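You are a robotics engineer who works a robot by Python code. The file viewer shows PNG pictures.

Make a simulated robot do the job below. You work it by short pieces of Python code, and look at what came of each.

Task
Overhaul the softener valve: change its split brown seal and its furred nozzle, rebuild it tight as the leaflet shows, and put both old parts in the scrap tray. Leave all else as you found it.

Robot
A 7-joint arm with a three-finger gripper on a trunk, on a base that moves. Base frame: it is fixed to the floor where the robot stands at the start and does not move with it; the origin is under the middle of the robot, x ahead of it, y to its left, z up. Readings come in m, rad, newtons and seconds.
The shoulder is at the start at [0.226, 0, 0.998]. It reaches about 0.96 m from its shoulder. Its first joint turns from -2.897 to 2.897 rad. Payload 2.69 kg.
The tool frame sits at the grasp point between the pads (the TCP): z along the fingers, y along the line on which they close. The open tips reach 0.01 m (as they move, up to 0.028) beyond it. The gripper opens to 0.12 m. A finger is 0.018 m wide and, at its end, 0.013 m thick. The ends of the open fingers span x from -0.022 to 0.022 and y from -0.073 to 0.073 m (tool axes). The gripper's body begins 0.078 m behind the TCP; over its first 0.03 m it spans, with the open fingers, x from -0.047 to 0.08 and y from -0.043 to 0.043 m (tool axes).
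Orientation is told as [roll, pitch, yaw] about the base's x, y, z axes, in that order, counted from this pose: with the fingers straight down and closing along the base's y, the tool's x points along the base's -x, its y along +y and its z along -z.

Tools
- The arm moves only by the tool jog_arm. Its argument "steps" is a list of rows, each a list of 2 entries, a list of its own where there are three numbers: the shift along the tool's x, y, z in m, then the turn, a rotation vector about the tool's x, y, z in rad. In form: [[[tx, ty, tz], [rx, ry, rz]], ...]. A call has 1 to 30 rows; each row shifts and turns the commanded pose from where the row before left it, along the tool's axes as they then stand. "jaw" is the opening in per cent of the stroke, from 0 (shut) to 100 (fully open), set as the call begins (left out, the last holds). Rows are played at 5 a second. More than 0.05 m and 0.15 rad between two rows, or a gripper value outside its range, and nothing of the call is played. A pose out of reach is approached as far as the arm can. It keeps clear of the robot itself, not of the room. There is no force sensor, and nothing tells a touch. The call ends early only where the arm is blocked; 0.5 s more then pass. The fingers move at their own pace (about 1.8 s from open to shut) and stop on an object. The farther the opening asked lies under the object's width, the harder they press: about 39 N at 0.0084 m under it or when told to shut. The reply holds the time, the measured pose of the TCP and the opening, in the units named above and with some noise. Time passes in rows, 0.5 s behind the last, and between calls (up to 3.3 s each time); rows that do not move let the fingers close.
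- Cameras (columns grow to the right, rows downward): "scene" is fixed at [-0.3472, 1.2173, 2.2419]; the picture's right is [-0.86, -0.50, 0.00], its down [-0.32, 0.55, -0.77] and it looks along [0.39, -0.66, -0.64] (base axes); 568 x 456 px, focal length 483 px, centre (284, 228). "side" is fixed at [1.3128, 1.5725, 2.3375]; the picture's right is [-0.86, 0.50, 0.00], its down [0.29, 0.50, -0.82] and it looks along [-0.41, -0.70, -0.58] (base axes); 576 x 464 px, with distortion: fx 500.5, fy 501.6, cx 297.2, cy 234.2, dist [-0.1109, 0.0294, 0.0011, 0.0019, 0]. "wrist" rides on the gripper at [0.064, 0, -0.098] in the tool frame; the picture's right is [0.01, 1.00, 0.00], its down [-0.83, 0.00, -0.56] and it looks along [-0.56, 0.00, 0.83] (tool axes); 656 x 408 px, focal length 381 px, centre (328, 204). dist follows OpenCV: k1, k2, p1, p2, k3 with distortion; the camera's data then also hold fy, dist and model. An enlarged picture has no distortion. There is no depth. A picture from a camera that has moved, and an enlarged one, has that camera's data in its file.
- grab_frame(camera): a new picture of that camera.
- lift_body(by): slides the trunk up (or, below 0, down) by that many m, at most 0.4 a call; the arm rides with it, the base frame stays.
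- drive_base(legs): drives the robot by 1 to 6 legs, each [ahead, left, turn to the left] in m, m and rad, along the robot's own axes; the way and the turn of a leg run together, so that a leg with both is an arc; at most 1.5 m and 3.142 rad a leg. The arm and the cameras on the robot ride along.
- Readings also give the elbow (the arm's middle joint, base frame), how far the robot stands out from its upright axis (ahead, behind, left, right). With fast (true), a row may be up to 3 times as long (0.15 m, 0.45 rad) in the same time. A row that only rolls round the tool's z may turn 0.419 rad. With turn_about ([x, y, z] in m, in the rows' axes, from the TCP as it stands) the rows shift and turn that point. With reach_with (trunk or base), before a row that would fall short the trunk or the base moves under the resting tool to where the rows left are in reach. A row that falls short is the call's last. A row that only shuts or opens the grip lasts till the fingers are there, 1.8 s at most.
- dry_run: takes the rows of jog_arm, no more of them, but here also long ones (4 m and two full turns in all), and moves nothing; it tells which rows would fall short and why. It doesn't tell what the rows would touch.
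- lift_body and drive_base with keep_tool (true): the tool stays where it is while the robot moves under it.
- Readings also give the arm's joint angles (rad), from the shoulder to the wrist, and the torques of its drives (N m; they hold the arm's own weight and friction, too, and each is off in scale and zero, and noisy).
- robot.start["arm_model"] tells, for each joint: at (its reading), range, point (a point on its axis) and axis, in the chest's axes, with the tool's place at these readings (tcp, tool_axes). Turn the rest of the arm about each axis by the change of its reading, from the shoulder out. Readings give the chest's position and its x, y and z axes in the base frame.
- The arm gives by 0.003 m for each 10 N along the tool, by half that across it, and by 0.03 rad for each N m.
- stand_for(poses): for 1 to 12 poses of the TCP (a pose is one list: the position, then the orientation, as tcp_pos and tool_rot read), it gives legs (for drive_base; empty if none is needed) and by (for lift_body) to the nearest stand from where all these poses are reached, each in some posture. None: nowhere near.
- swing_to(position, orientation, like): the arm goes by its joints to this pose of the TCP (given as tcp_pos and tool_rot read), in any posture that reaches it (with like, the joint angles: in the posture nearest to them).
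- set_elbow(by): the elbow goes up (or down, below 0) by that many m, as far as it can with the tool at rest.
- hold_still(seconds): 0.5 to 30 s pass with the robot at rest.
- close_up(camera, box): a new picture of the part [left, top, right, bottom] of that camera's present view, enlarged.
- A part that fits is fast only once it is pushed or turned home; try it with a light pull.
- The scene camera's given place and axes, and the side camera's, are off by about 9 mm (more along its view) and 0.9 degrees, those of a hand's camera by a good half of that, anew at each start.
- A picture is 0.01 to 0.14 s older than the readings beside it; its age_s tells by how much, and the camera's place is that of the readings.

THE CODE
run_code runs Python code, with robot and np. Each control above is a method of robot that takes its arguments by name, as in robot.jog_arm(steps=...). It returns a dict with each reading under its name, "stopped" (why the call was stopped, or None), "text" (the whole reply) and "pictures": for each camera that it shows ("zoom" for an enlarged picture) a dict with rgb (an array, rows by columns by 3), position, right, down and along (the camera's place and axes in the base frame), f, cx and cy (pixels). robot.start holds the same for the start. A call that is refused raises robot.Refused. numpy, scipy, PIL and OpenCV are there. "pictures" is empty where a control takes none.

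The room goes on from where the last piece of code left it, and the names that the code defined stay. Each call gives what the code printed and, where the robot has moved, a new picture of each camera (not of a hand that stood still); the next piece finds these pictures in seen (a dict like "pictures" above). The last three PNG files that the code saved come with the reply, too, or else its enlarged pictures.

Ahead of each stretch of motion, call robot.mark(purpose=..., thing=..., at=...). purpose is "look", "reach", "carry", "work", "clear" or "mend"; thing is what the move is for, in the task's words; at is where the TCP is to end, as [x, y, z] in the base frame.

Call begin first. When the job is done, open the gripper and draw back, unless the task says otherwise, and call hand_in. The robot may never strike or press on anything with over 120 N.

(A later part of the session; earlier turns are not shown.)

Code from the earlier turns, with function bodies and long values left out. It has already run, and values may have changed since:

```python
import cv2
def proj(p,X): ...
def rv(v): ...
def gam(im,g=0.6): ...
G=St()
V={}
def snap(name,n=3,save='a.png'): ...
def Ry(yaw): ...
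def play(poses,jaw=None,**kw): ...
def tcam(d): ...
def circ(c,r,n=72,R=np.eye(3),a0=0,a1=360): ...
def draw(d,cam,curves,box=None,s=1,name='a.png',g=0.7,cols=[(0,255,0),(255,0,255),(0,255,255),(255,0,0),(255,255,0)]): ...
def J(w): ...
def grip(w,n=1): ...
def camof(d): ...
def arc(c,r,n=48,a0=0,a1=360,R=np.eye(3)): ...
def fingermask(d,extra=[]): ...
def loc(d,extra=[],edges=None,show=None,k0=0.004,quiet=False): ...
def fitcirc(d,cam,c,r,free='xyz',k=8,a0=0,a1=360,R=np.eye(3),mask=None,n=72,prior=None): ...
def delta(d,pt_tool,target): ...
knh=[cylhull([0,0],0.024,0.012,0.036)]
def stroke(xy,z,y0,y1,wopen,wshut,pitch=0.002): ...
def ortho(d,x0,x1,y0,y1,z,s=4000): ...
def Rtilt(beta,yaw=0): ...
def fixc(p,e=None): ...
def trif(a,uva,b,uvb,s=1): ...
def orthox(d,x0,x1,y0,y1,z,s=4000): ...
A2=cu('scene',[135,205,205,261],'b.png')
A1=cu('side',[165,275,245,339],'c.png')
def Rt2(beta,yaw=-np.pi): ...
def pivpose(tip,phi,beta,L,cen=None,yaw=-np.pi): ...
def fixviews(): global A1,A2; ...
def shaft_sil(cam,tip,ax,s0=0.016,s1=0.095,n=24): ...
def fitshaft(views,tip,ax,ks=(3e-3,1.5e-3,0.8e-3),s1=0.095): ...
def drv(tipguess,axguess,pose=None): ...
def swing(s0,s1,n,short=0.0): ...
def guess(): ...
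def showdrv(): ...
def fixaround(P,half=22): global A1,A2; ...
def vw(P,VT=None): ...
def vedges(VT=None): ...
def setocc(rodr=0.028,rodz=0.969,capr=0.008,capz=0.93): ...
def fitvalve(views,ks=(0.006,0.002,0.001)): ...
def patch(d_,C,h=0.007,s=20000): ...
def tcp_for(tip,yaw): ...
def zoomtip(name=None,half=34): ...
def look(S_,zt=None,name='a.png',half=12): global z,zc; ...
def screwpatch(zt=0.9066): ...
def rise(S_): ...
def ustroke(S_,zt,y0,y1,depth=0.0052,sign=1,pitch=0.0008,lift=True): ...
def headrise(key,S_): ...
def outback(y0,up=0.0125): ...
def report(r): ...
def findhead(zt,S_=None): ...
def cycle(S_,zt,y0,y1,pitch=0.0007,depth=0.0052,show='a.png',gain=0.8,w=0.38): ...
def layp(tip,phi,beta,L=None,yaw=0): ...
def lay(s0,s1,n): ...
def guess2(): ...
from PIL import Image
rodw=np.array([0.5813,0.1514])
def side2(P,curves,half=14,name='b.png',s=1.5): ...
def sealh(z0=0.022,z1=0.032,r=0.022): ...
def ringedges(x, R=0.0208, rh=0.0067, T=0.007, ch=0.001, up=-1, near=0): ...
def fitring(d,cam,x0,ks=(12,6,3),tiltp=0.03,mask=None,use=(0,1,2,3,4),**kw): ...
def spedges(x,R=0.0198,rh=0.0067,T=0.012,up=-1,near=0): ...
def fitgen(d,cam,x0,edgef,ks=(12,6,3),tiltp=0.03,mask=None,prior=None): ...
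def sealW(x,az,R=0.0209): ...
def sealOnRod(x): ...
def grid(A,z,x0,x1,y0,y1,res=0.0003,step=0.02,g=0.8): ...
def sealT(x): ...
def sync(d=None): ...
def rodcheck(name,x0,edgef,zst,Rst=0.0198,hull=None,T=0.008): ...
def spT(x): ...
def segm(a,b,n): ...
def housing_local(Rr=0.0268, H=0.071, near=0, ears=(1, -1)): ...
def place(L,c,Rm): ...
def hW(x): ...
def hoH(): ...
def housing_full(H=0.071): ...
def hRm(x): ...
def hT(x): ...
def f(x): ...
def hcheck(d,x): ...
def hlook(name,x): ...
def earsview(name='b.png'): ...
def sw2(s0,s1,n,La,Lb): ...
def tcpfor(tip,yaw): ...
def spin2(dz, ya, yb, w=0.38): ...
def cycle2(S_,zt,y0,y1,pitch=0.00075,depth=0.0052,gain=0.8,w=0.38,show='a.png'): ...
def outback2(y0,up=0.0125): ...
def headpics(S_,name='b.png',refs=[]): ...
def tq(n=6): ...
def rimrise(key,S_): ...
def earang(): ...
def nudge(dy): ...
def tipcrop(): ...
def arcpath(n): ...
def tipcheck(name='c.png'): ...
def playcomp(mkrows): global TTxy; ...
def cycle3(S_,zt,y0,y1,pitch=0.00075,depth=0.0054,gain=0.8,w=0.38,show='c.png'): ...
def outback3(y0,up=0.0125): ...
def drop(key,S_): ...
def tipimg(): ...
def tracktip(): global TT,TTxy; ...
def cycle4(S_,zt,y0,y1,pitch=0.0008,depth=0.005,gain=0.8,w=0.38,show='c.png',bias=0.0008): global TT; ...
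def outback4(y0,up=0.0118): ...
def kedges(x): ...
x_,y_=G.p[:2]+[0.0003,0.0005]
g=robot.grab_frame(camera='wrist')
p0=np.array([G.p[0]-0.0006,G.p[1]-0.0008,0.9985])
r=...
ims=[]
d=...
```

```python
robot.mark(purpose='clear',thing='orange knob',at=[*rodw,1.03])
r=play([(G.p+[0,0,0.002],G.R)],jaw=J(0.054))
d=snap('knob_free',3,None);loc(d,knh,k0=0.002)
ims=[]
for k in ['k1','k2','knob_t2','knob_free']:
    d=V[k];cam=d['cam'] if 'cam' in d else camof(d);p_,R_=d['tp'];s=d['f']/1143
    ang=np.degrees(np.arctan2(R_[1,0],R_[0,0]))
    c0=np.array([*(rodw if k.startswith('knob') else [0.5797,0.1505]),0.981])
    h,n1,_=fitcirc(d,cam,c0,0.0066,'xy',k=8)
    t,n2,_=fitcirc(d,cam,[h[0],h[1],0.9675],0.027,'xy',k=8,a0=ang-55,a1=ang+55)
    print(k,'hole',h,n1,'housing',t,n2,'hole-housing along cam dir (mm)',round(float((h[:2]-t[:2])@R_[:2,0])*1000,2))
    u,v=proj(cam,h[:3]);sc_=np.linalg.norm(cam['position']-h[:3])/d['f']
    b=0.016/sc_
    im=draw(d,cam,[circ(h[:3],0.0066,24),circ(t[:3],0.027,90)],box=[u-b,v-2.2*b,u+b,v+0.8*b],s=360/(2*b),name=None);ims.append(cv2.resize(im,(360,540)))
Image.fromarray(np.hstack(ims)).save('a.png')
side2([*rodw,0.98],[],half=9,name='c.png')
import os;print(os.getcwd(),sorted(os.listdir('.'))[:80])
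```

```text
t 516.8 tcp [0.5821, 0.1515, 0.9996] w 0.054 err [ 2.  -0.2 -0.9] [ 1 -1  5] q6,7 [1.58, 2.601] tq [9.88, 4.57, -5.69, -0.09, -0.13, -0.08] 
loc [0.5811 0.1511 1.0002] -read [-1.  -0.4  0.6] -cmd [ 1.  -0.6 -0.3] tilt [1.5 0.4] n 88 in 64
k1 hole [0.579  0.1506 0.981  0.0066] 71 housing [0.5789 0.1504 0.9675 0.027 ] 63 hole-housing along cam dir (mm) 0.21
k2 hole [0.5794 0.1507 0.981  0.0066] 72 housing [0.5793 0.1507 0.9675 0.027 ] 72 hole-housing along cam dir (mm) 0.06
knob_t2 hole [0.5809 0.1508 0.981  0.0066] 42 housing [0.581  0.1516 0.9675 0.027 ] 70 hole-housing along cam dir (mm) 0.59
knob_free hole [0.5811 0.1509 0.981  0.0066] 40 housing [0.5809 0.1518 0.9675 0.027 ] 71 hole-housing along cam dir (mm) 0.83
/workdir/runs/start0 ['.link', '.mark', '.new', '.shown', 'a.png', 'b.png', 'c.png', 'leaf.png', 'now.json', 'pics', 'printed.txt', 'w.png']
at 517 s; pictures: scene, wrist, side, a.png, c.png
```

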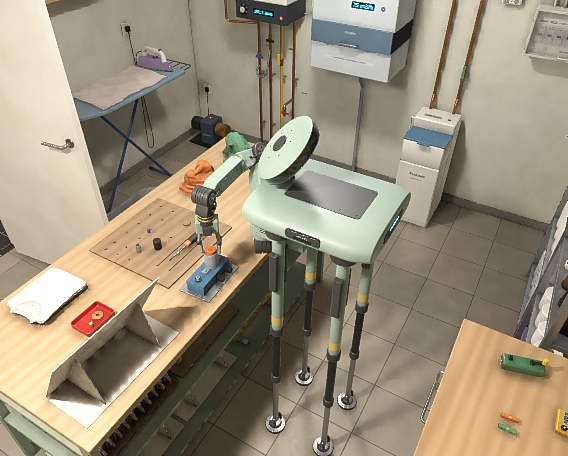

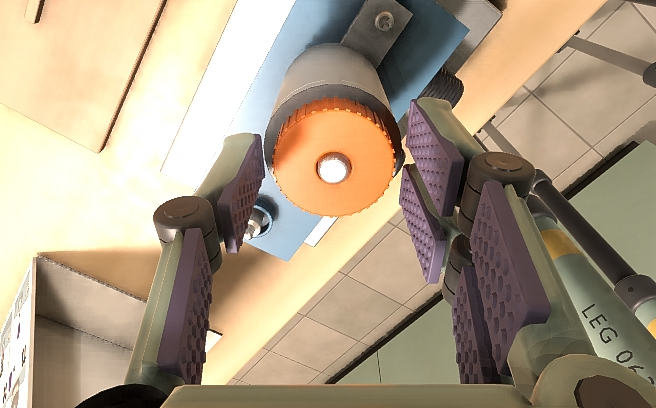

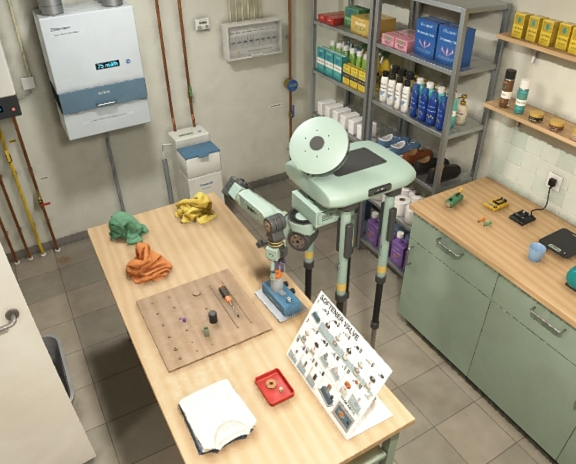

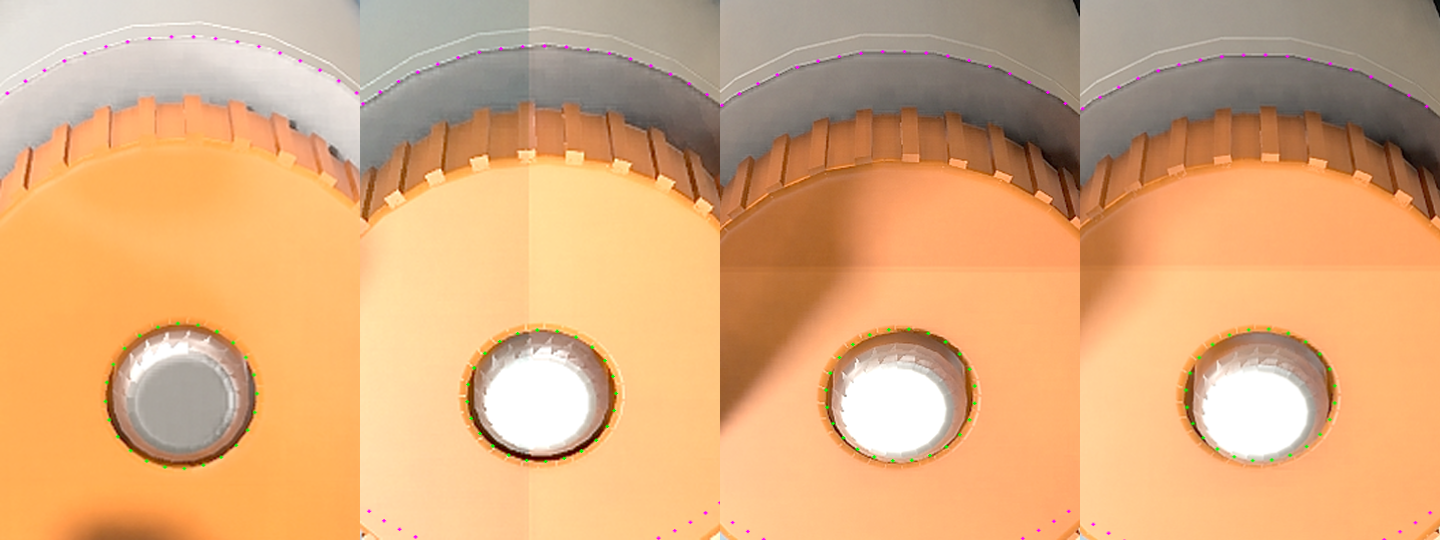

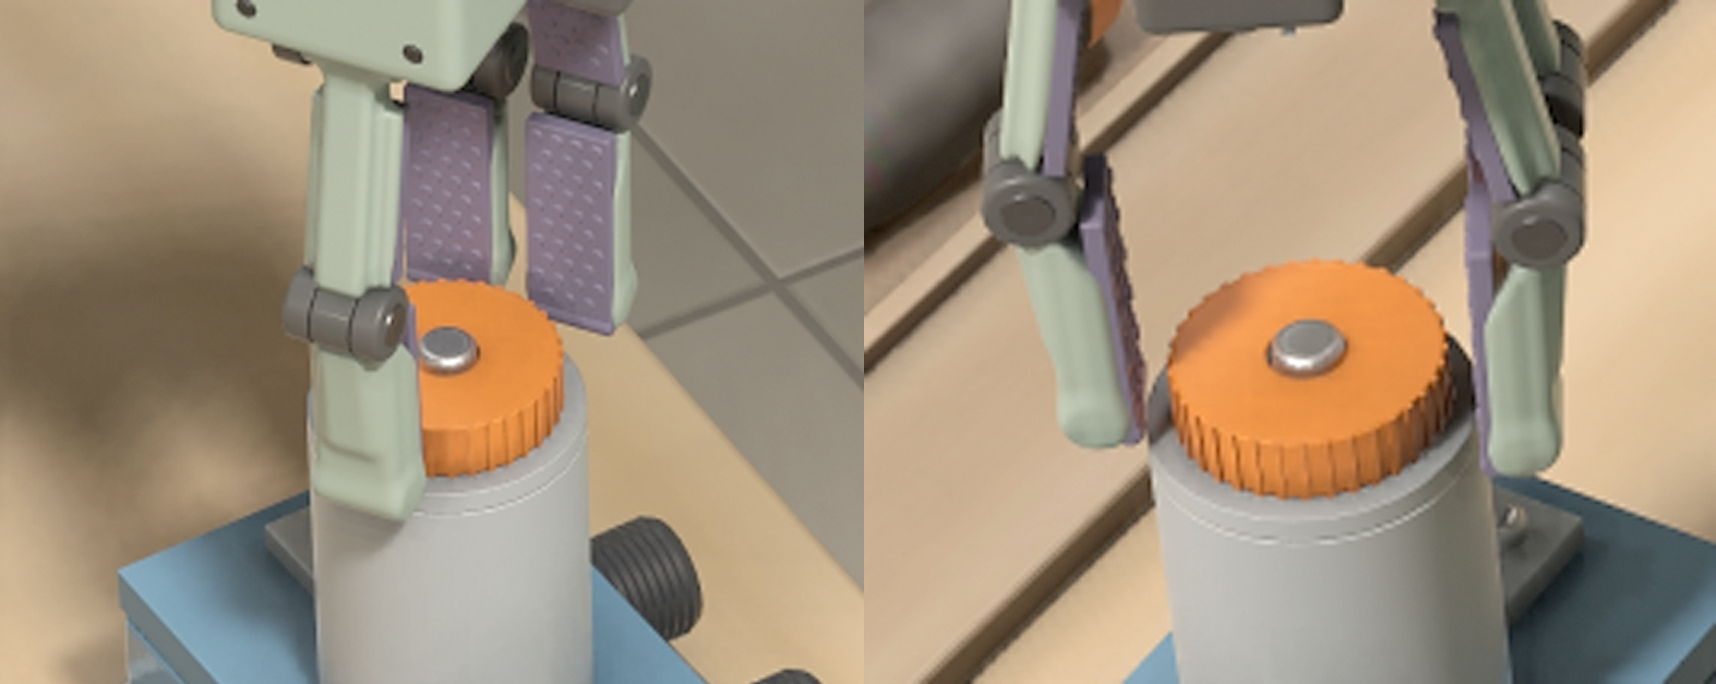

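```python
def relray(d,cam,c0,kk=6,r=0.0066):
    ang=np.degrees(np.arctan2(*(cam['position']-c0)[1::-1]))
    h,n1,_=fitcirc(d,cam,c0,r,'xyr',k=kk)
    t,n2,_=fitcirc(d,cam,[h[0],h[1],0.9675],0.027,'xy',k=kk,a0=ang-70,a1=ang+70)
    sl=(cam['position']-h[:3]);sl=sl[:2]/sl[2]
    print('hole',h,n1,'housing',t[:2],n2,'diff',np.round((h[:2]-t[:2])*1000,2),'slope',sl);return h,t,sl
def solve(L):
    A=[];b=[]
    for h,t,sl in L:
        for i in(0,1): A.append([i==0,i==1,-sl[i]]);b.append((h[i]-t[i])*1000)
    s=np.linalg.lstsq(np.array(A,float),np.array(b),rcond=None)[0];print('dx,dy,dz(rel 0.981) mm',np.round(s,2),'res',np.round(np.array(A,float)@s-b,2))
c0=np.array([*rodw,0.9805]);c0[2]=0.981
L=[relray(A,fixc(A),c0+[0,0.0005,0],8) for A in(A1,A2)]+[relray(V['knob_free'],V['knob_free']['cam'],c0)]
solve(L)
ims=[draw(A,fixc(A),[circ(l[0][:3],l[0][3],24),circ(l[1][:3],0.027,60)],s=1.5,name=None)[:684] for A,l in zip((A1,A2),L)]
Image.fromarray(np.hstack(ims)).save('a.png')
L0_=[]
for k in ['v0','v1','v2','v3','v4','c1','k1','k2']:
    d=V[k];cam=d['cam'] if 'cam' in d else camof(d);uv=proj(cam,np.array([0.5797,0.1505,0.981]))
    print(k,d['read']['tcp_pos'],d['read']['tool_rot'],uv,d['rgb'].shape)
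```

```text
hole [0.5811 0.1512 0.981  0.0071] 48 housing [0.5796 0.1503] 38 diff [1.51 0.97] slope [0.5466 1.0614]
hole [0.5815 0.1508 0.981  0.0057] 60 housing [0.5818 0.1508] 37 diff [-0.32 -0.05] slope [-0.7437  0.8428]
hole [0.5811 0.151  0.981  0.0065] 45 housing [0.581  0.1518] 69 diff [ 0.17 -0.78] slope [ 0.327  -0.4264]
dx,dy,dz(rel 0.981) mm [ 0.41 -0.46 -1.03] res [-0.54 -0.34 -0.03  0.46  0.57 -0.12]
v0 [0.3088, 0.3897, 1.0362] [-0.001, 0.0, 0.0] [ 136.3673 1304.6937] (1224, 1968, 3)
v1 [0.4203, 0.223, 1.0579] [0.003, 0.002, 0.002] [692.3288 977.6709] (1224, 1968, 3)
v2 [0.5796, 0.2638, 1.0915] [0.002, 0.0, 0.004] [390.0426 270.7771] (1224, 1968, 3)
v3 [0.5782, 0.2551, 1.0756] [-0.002, -0.002, -1.57] [998.2138 752.0079] (1224, 1968, 3)
v4 [0.5785, 0.2506, 1.051] [0.0, -0.001, -3.137] [1636.2653  342.579 ] (1224, 1968, 3)
c1 [0.5785, 0.2458, 0.942] [-0.004, 0.0, -3.137] [1478.4906  566.5838] (816, 1312, 3)
k1 [0.5789, 0.1519, 1.0458] [0.002, -0.004, -2.406] [1007.4782  358.0735] (1224, 1968, 3)
k2 [0.5795, 0.1506, 1.0005] [0.005, -0.003, 2.035] [661.042  335.8948] (816, 1312, 3)
at 517 s; pictures: a.png
```

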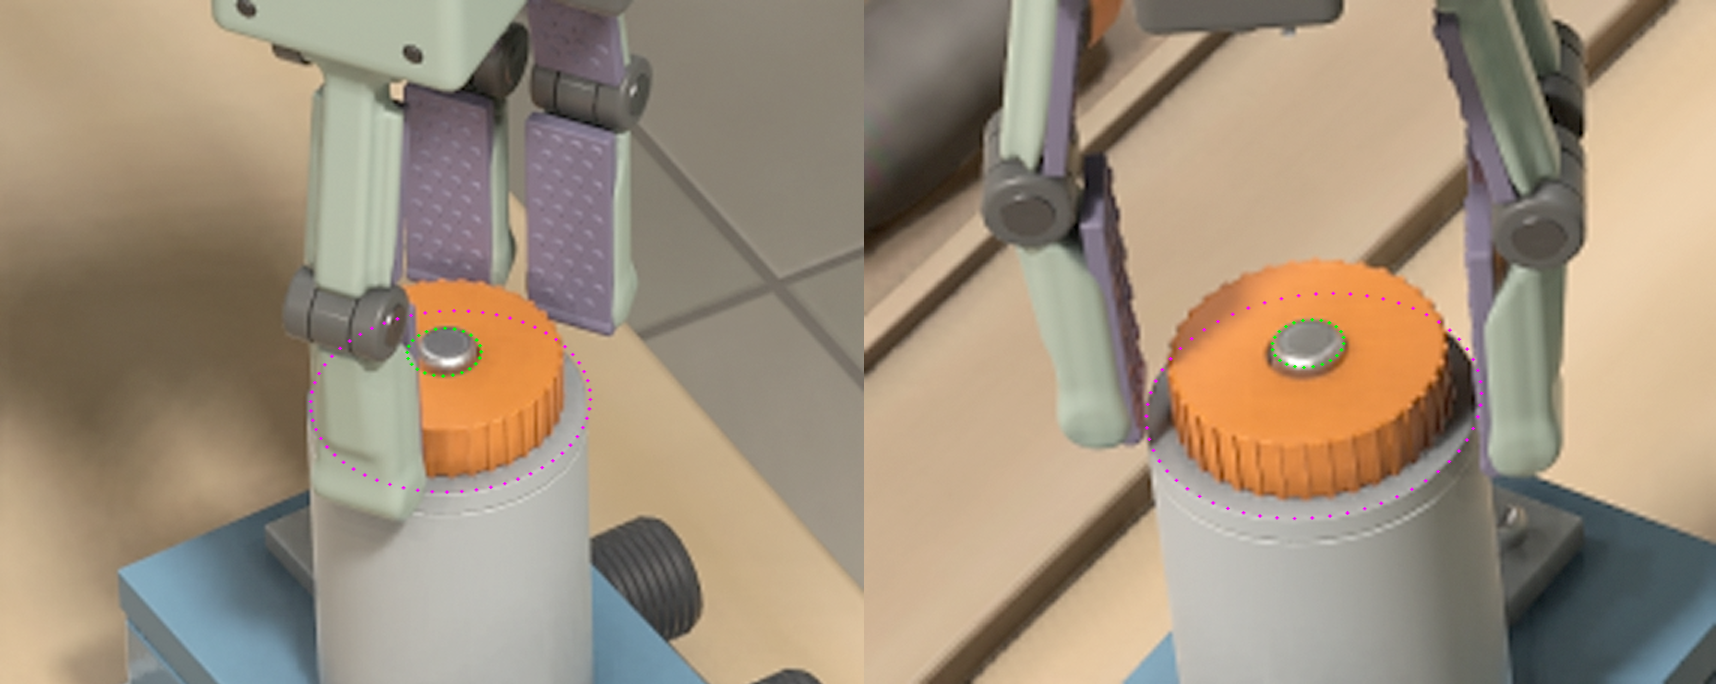

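```python
ims=[];L0_=[]
for k in ['v1','v2','v4','k1','k2']:
    d=V[k];cam=d['cam'] if 'cam' in d else camof(d);c0=np.array([0.5793,0.1505,0.981])
    l=relray(d,cam,c0,8);L0_.append(l)
    u,v=proj(cam,c0-[0,0,0.007]);b=0.036/(np.linalg.norm(cam['position']-c0)/d['f'])
    im=draw(d,cam,[circ(l[0][:3],l[0][3],24),circ(l[1][:3],0.027,60)],box=[u-b,v-b,u+b,v+b],s=600/(2*b),name=None);ims.append(cv2.resize(im,(600,600)))
solve(L0_)
d=V['knob_free'];cam=d['cam'];c0=np.array([*rodw,0.981]);u,v=proj(cam,c0-[0,0,0.007]);b=0.036/(np.linalg.norm(cam['position']-c0)/d['f'])
ims.append(cv2.resize(draw(d,cam,[],box=[u-b,v-b,u+b,v+b],s=600/(2*b),name=None),(600,600)))
Image.fromarray(np.vstack([np.hstack(ims[:3]),np.hstack(ims[3:])])).save('a.png')
```

```text
hole [0.58   0.1498 0.981  0.0062] 64 housing [0.5799 0.1504] 64 diff [ 0.01 -0.56] slope [-1.2502  0.3904]
hole [0.5797 0.1501 0.981  0.0066] 72 housing [0.5797 0.1499] 47 diff [-0.08  0.15] slope [-0.3064  0.521 ]
hole [0.5792 0.1504 0.981  0.0066] 72 housing [0.5793 0.1502] 48 diff [-0.07  0.2 ] slope [0.378  0.5952]
hole [0.579  0.1506 0.981  0.0065] 72 housing [0.5789 0.1504] 59 diff [0.13 0.19] slope [0.279  0.2801]
hole [0.5794 0.1507 0.981  0.0066] 72 housing [0.5793 0.1507] 71 diff [ 0.05 -0.04] slope [ 0.2565 -0.4798]
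dx,dy,dz(rel 0.981) mm [ 0.01 -0.02 -0.04] res [-0.05  0.55  0.08 -0.15  0.1  -0.2  -0.11 -0.2  -0.03 -0.  ]
at 517 s; pictures: a.png
```

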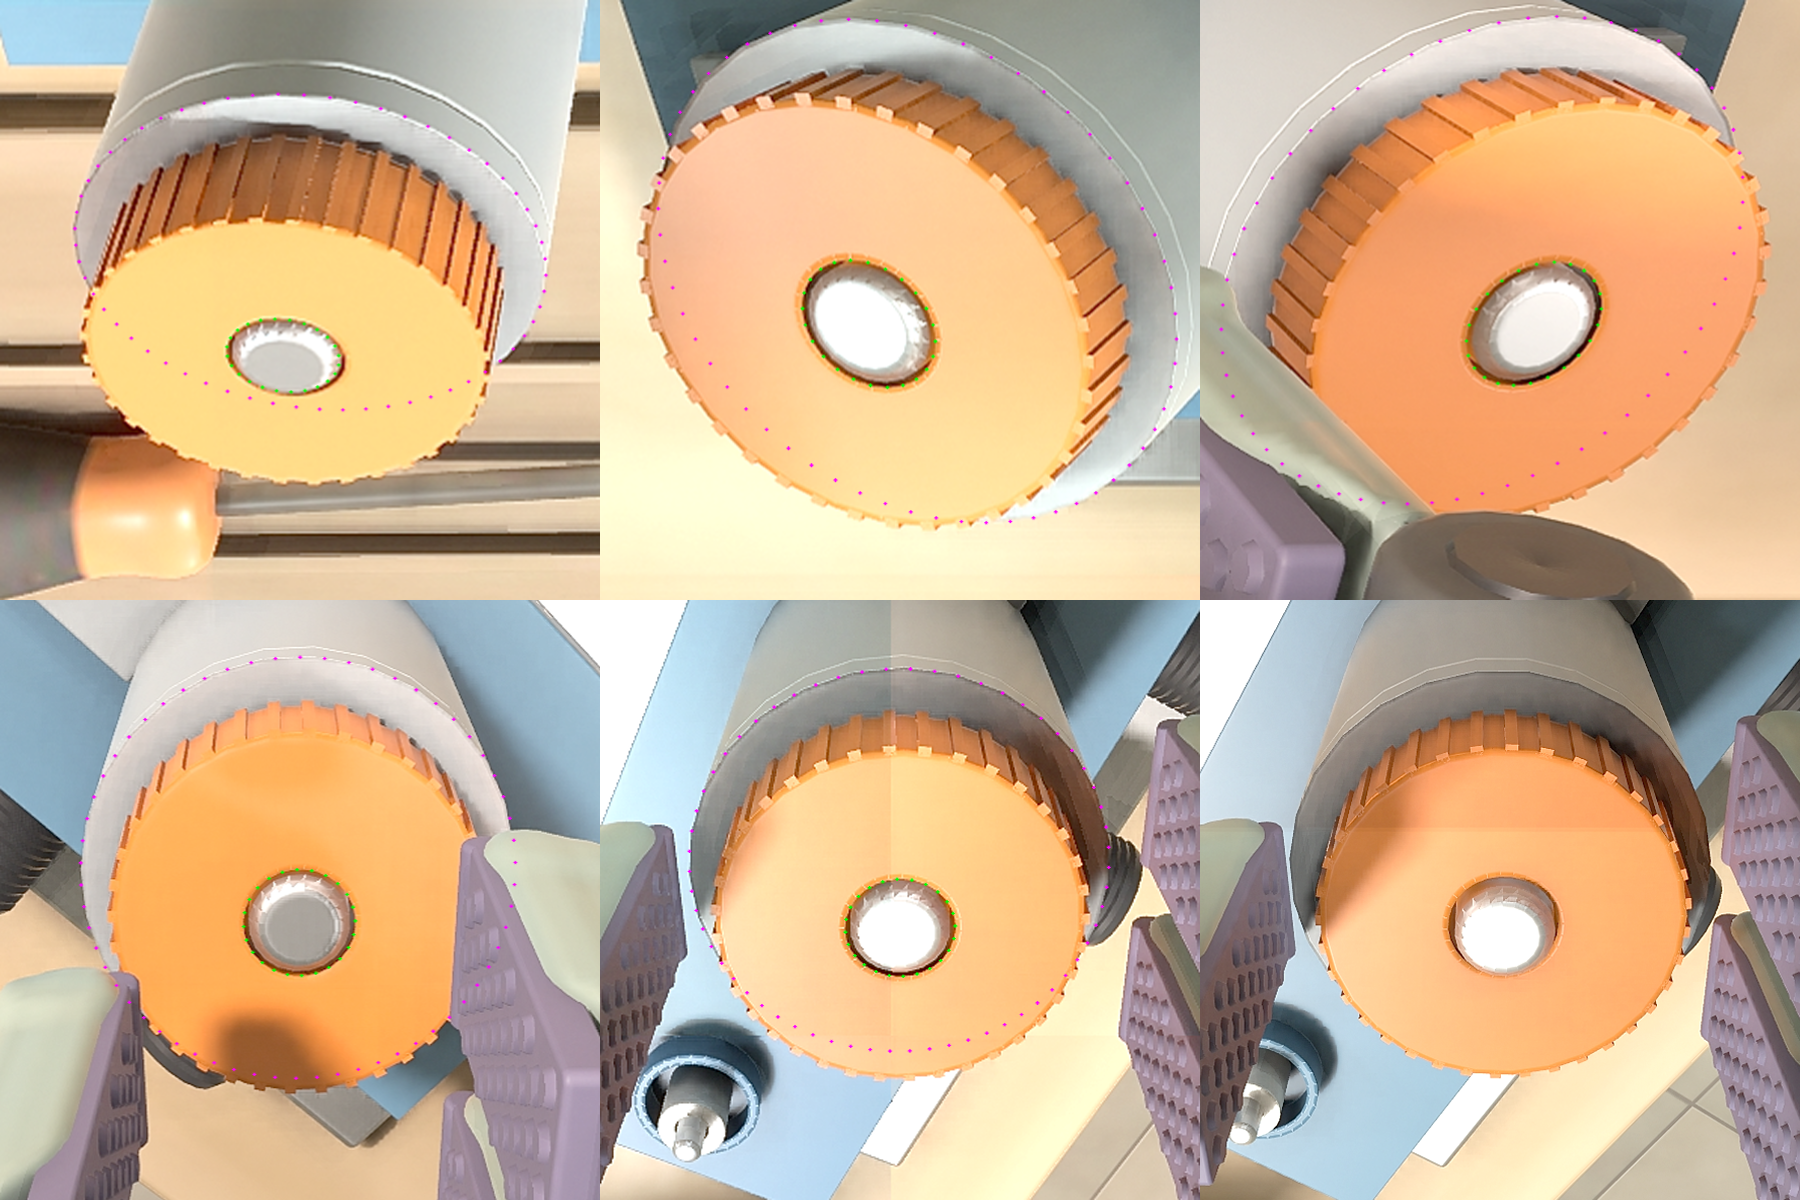

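```python
d=V['v1'];cam=d['cam'] if 'cam' in d else camof(d);h,t,sl=L0_[0]
ang=np.degrees(np.arctan2(sl[1],sl[0]));c0=np.array([t[0],t[1]-0.0003,0.981])
u,v=proj(cam,c0-[0,0,0.007]);b=0.03/(np.linalg.norm(cam['position']-c0)/d['f'])
im1=draw(d,cam,[circ(c0,0.0222,120),circ([*c0[:2],0.969],0.0222,40,a0=ang-70,a1=ang+70),circ([*c0[:2],0.9675],0.0222,40,a0=ang-70,a1=ang+70),circ(t[:3],0.027,60)],box=[u-b,v-b,u+b,v+b],s=900/(2*b),name=None)
d=V['lay0'];cam=camof(d)
im2=im1
d=V['knob_pre'];cam=camof(d);c1=np.array([0.8766,0.0641,0.8595]);u,v=proj(cam,c1-[0,0,0.007]);b=0.03/(np.linalg.norm(cam['position']-c1)/d['f'])
im2=draw(d,cam,[circ(c1,0.0222,120),circ(c1-[0,0,0.012],0.0222,40,a0=20,a1=160),circ(c1-[0,0,0.0135],0.0222,40,a0=20,a1=160)],box=[u-b,v-b,u+b,v+b],s=900/(2*b),name=None)
Image.fromarray(np.hstack([cv2.resize(i,(900,900)) for i in(im1,im2)])).save('a.png')
```

```text
at 517 s; pictures: a.png
```

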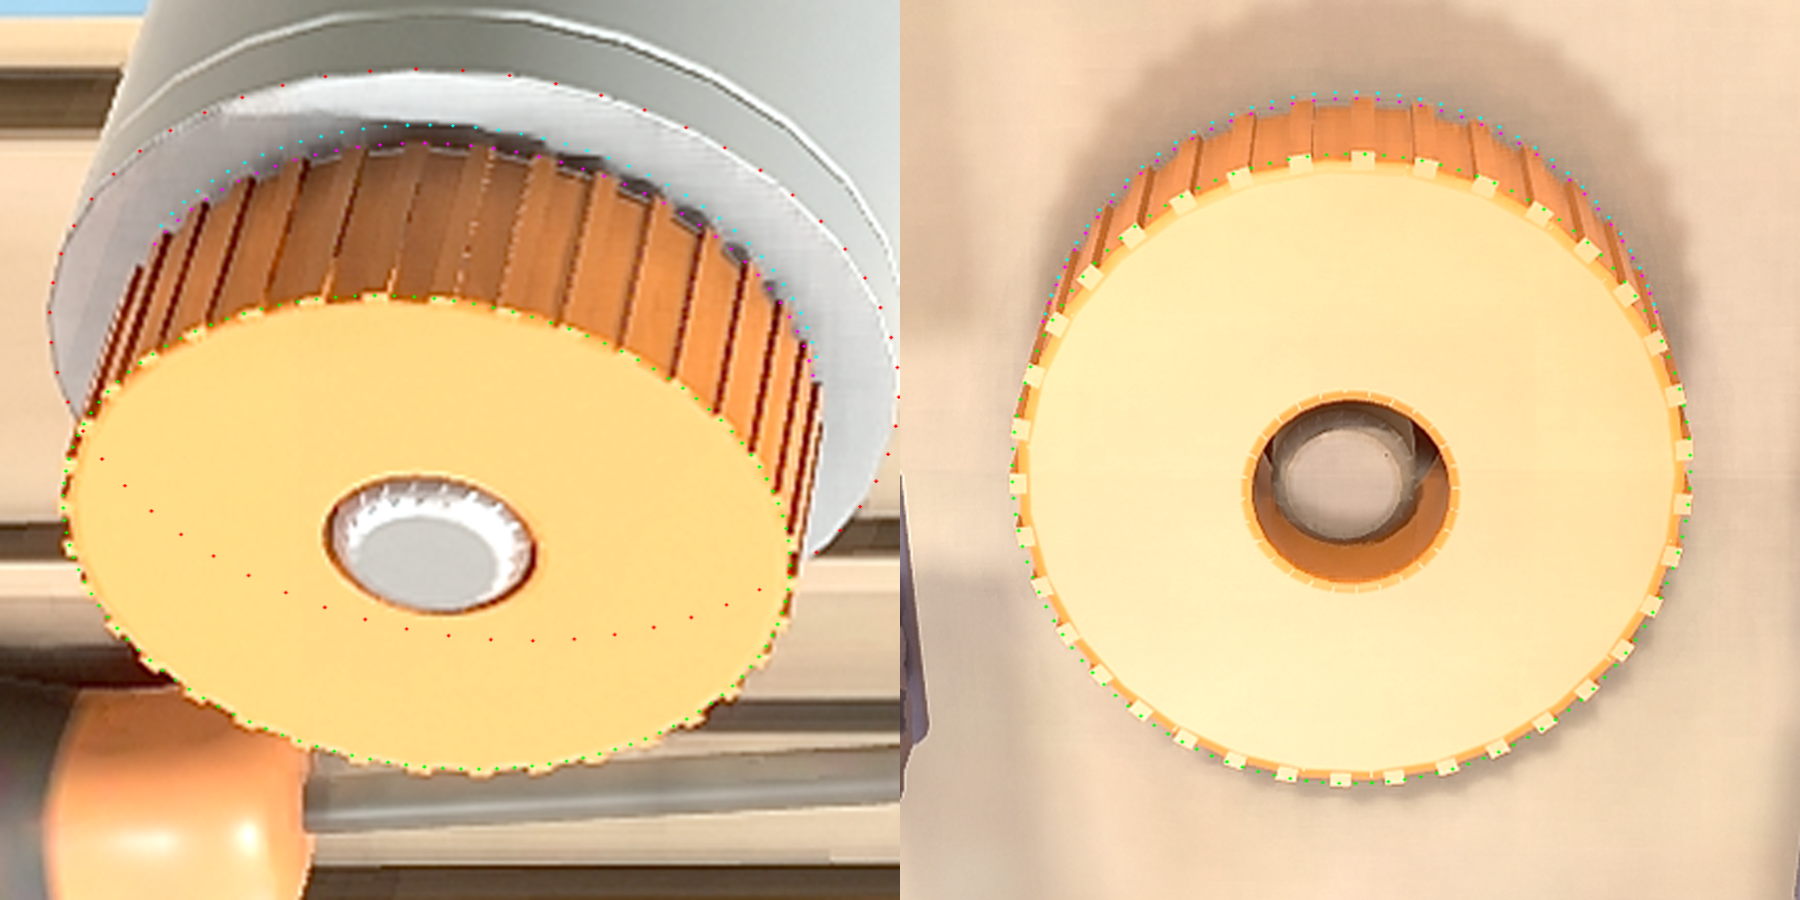

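```python
robot.mark(purpose='mend',thing='orange knob: came loose in the pull test, set it on the rod again',at=[*rodw,1.021])
r=grip(0.030)
p0=G.p.copy()
r=play([(p0+[0,0,dz],G.R) for dz in(0.004,0.011,0.018,0.021)])
d=snap('knob_up',3,None);loc(d,knh,k0=0.002);p_,R_=d['tp'];cam=d['cam']
def kedges(x):
    R=rv([x[3],x[4],0]);c=np.array(x[:3])
    return [arc(c,0.0066,32,R=R),arc(c+R[:,2]*0.012,0.0066,16,125,235,R=R),arc(c,0.0219,30,125,235,R=R),arc(c+R[:,2]*0.012,0.0219,30,-50,50,R=R)]
x,P=fitgen(d,tcam(d),[0.0,0.0002,0.0207,0,0],kedges,ks=(8,5,3),tiltp=0.005)
ang=np.degrees(np.arctan2(R_[1,0],R_[0,0]))
xh,n1,n2=fitcirc(d,cam,[*rodw,0.9675],0.027,'xy',k=5,a0=ang-80,a1=ang+80,mask=fingermask(d,knh));print('housing top',xh,n1,n2)
e=delta(d,x[:3]+[0,0,0.012],[*rodw,0.982])
draw(d,cam,[P@R_.T+p_,circ(xh[:3],0.027,60),circ([*rodw,0.9825],0.005,24)],box=[760,120,1250,700],s=1.6,name='a.png')
side2([*rodw,0.985],[],half=9,name='c.png')
```

```text
t 517.8 tcp [0.5807, 0.1519, 1.0017] w 0.0408 err [0.6 0.2 1.2] [1 0 5] q6,7 [1.583, 2.599] tq [10.49, 4.05, -4.74, -0.12, -0.19, -0.04] 
t 519.0 tcp [0.5819, 0.15, 1.0205] w 0.0408 err [ 1.8 -1.7 -1. ] [ 1 -1  5] q6,7 [1.616, 2.588] tq [10.42, 4.71, -5.76, -0.01, -0.01, -0.08] 
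loc [0.5813 0.1514 1.0199] -read [-0.6  1.4 -0.6] -cmd [ 1.2 -0.3 -1.6] tilt [1.4 0.9] n 86 in 61
fit [-0.0004 -0.0001  0.0199 -0.0029 -0.    ] in 91 of 108
housing top [0.5809 0.1517 0.9675 0.027 ] 49 59
part [0.5812 0.1518 0.9881] need [ 0.1 -0.4 -6.1]
at 519 s; pictures: scene, wrist, side, a.png, c.png
```

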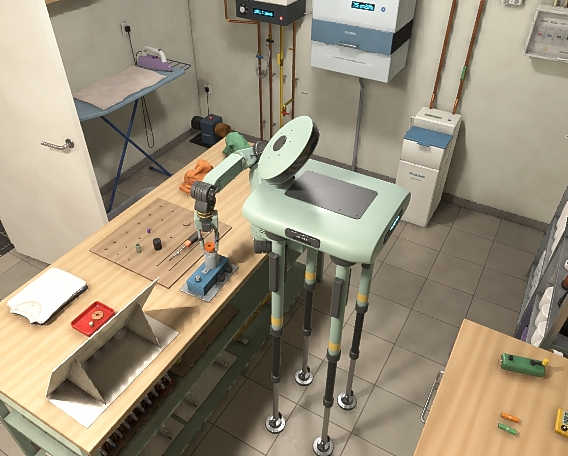

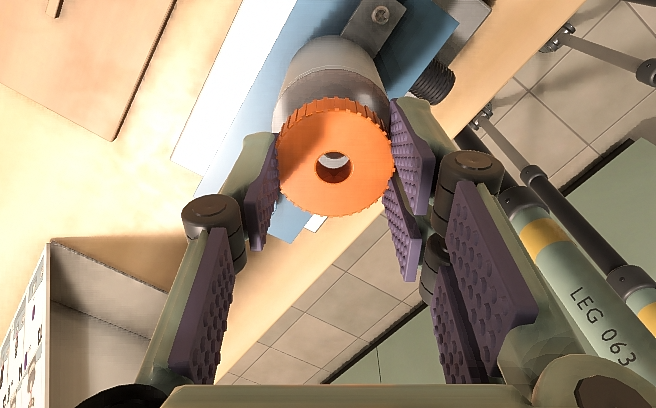

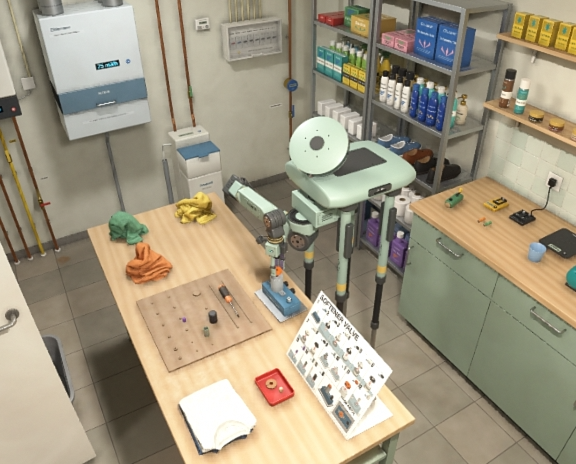

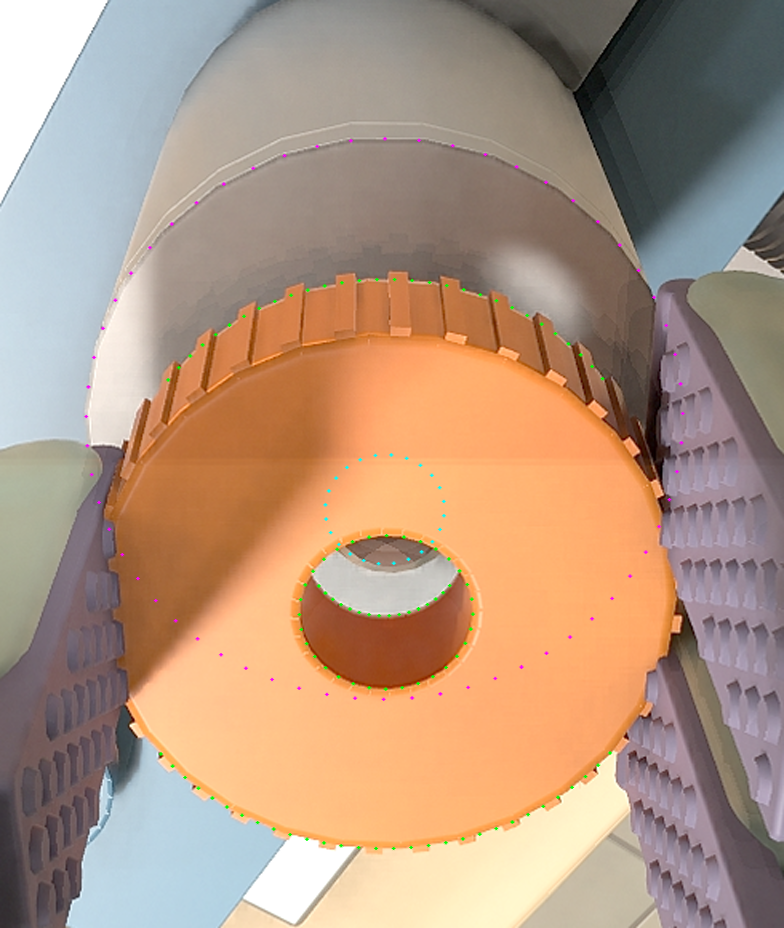

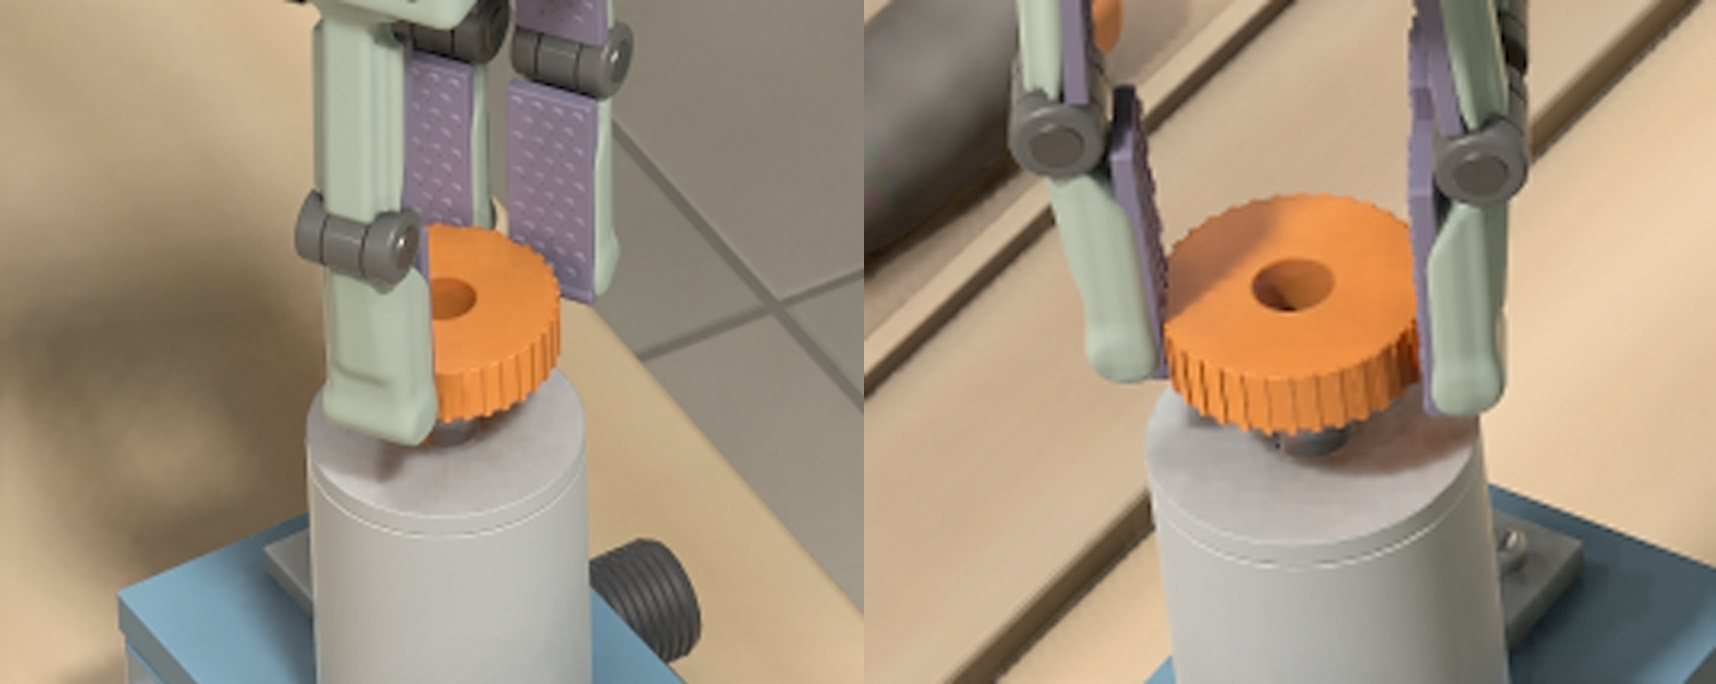

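```python
def kstate(name):
    d=snap(name,3,None);loc(d,knh,k0=0.002,quiet=True);p_,R_=d['tp'];cam=d['cam']
    ang=np.degrees(np.arctan2(R_[1,0],R_[0,0]))
    x,P=fitgen(d,tcam(d),[-0.0004,0.0,0.02,0,0],kedges,ks=(8,5,3),tiltp=0.005)
    kt=p_+R_@x[:3]
    h,n1,_=fitcirc(d,cam,[*kt[:2],0.981],0.0066,'xy',k=8) if abs(kt[2]-0.981)<0.003 else (np.r_[kt,0],0,0)
    t,n2,_=fitcirc(d,cam,[0.5809,0.1517,0.9675],0.027,'xy',k=4,a0=ang-70,a1=ang+70,mask=fingermask(d,knh))
    print(name,'hand z %.4f err %.1f'%(p_[2],(p_[2]-G.p[2])*1000),'knob top',kt,'above home %.1f'%((kt[2]-0.981)*1000),'housing',t[:2],n2,'rel',round(float((h[:2]-t[:2])@R_[:2,0])*1000,2))
    return d,kt
def kcrop(keys,name='a.png',s=1.3):
    Image.fromarray(np.hstack([cv2.resize(gam(V[k]['rgb'][150:700,780:1230],0.8),None,fx=s,fy=s,interpolation=cv2.INTER_CUBIC) for k in keys])).save(name)
robot.mark(purpose='work',thing='orange knob: press home on the rod',at=[*rodw,1.001])
p0=G.p.copy()+[0.0001,0,0]
r=play([(p0+[0,0,-dz],G.R) for dz in(0.003,0.006,0.010,0.014)]);d,kt=kstate('kn_a')
r=play([(G.p+[0,0,-0.003],G.R)]);d,kt=kstate('kn_b')
kcrop(['kn_a','kn_b'])
```

```text
t 520.2 tcp [0.5821, 0.1533, 1.0061] w 0.0408 err [ 1.9  1.6 -1.4] [0 1 2] q6,7 [1.597, 2.601] tq [9.67, 4.33, -5.34, -0.17, -0.2, -0.05] 
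fit [-0.0003 -0.      0.0198 -0.0009  0.0022] in 72 of 99
kn_a hand z 1.0066 err -0.9 knob top [0.5813 0.1518 0.9869] above home 5.9 housing [0.5811 0.1517] 60 rel 0.13
t 520.6 tcp [0.5799, 0.1515, 1.0037] w 0.0408 err [-0.3 -0.2 -0.8] [0 1 2] q6,7 [1.592, 2.602] tq [9.34, 4.66, -5.53, -0.13, -0.18, -0.01] 
fit [-0.0004 -0.0001  0.0198 -0.0013  0.0026] in 76 of 97
kn_b hand z 1.0036 err -0.9 knob top [0.5803 0.1512 0.9838] above home 2.8 housing [0.581  0.1518] 60 rel -1.41
at 521 s; pictures: scene, wrist, side, a.png
```

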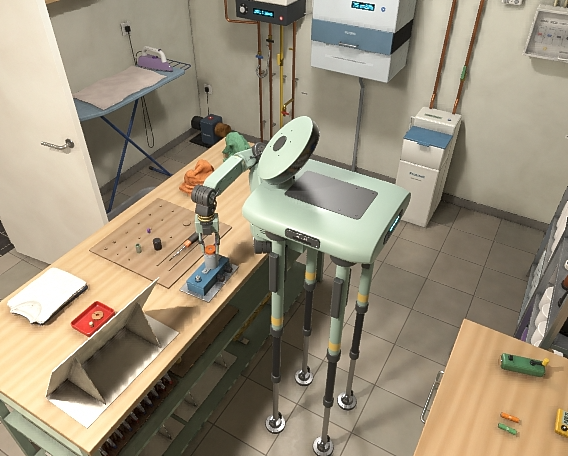

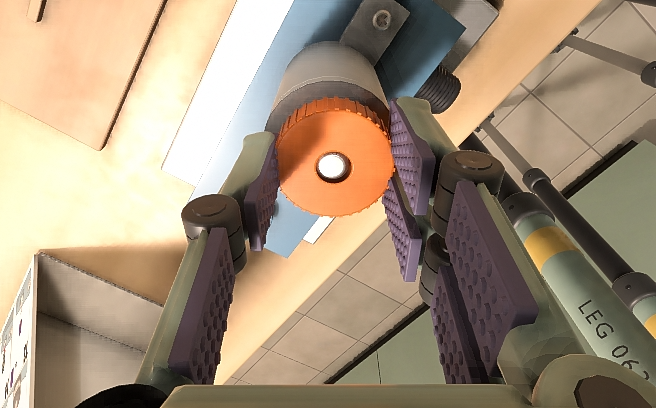

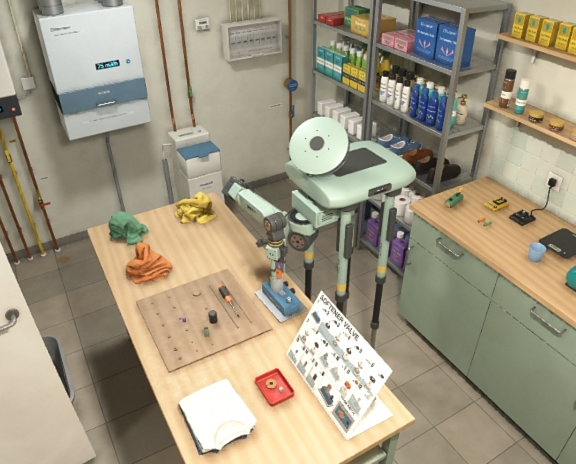

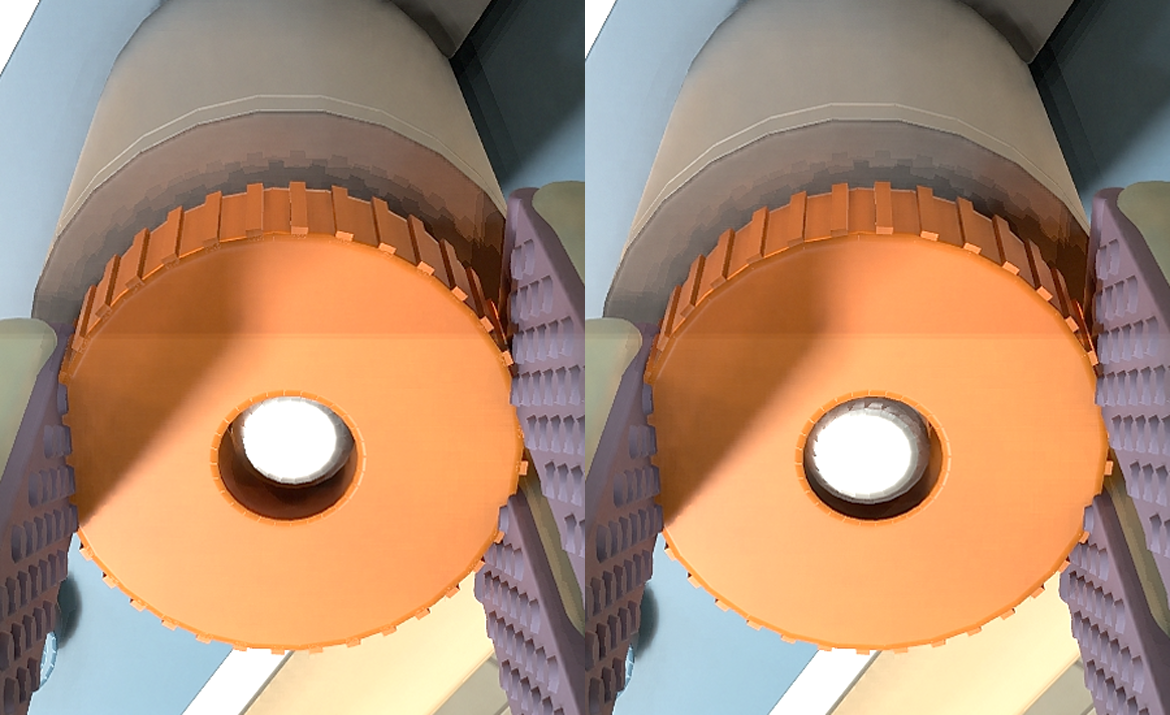

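```python
r=play([(G.p+[0.0004,0.0002,-0.003],G.R)]);d,kt=kstate('kn_c')
kcrop(['kn_b','kn_c'])
side2([*rodw,0.98],[],half=9,name='c.png')
```

```text
t 521.1 tcp [0.5805, 0.1519, 1.0007] w 0.0408 err [-0.1  0.  -0.8] [0 1 2] q6,7 [1.585, 2.602] tq [10.45, 4.3, -5.4, -0.4, -0.39, -0.1] 
fit [-0.0005 -0.      0.0199 -0.0021  0.0012] in 64 of 98
kn_c hand z 1.0007 err -0.8 knob top [0.5808 0.1515 0.9808] above home -0.2 housing [0.581  0.1517] 56 rel 0.21
at 521 s; pictures: scene, wrist, side, a.png, c.png
```

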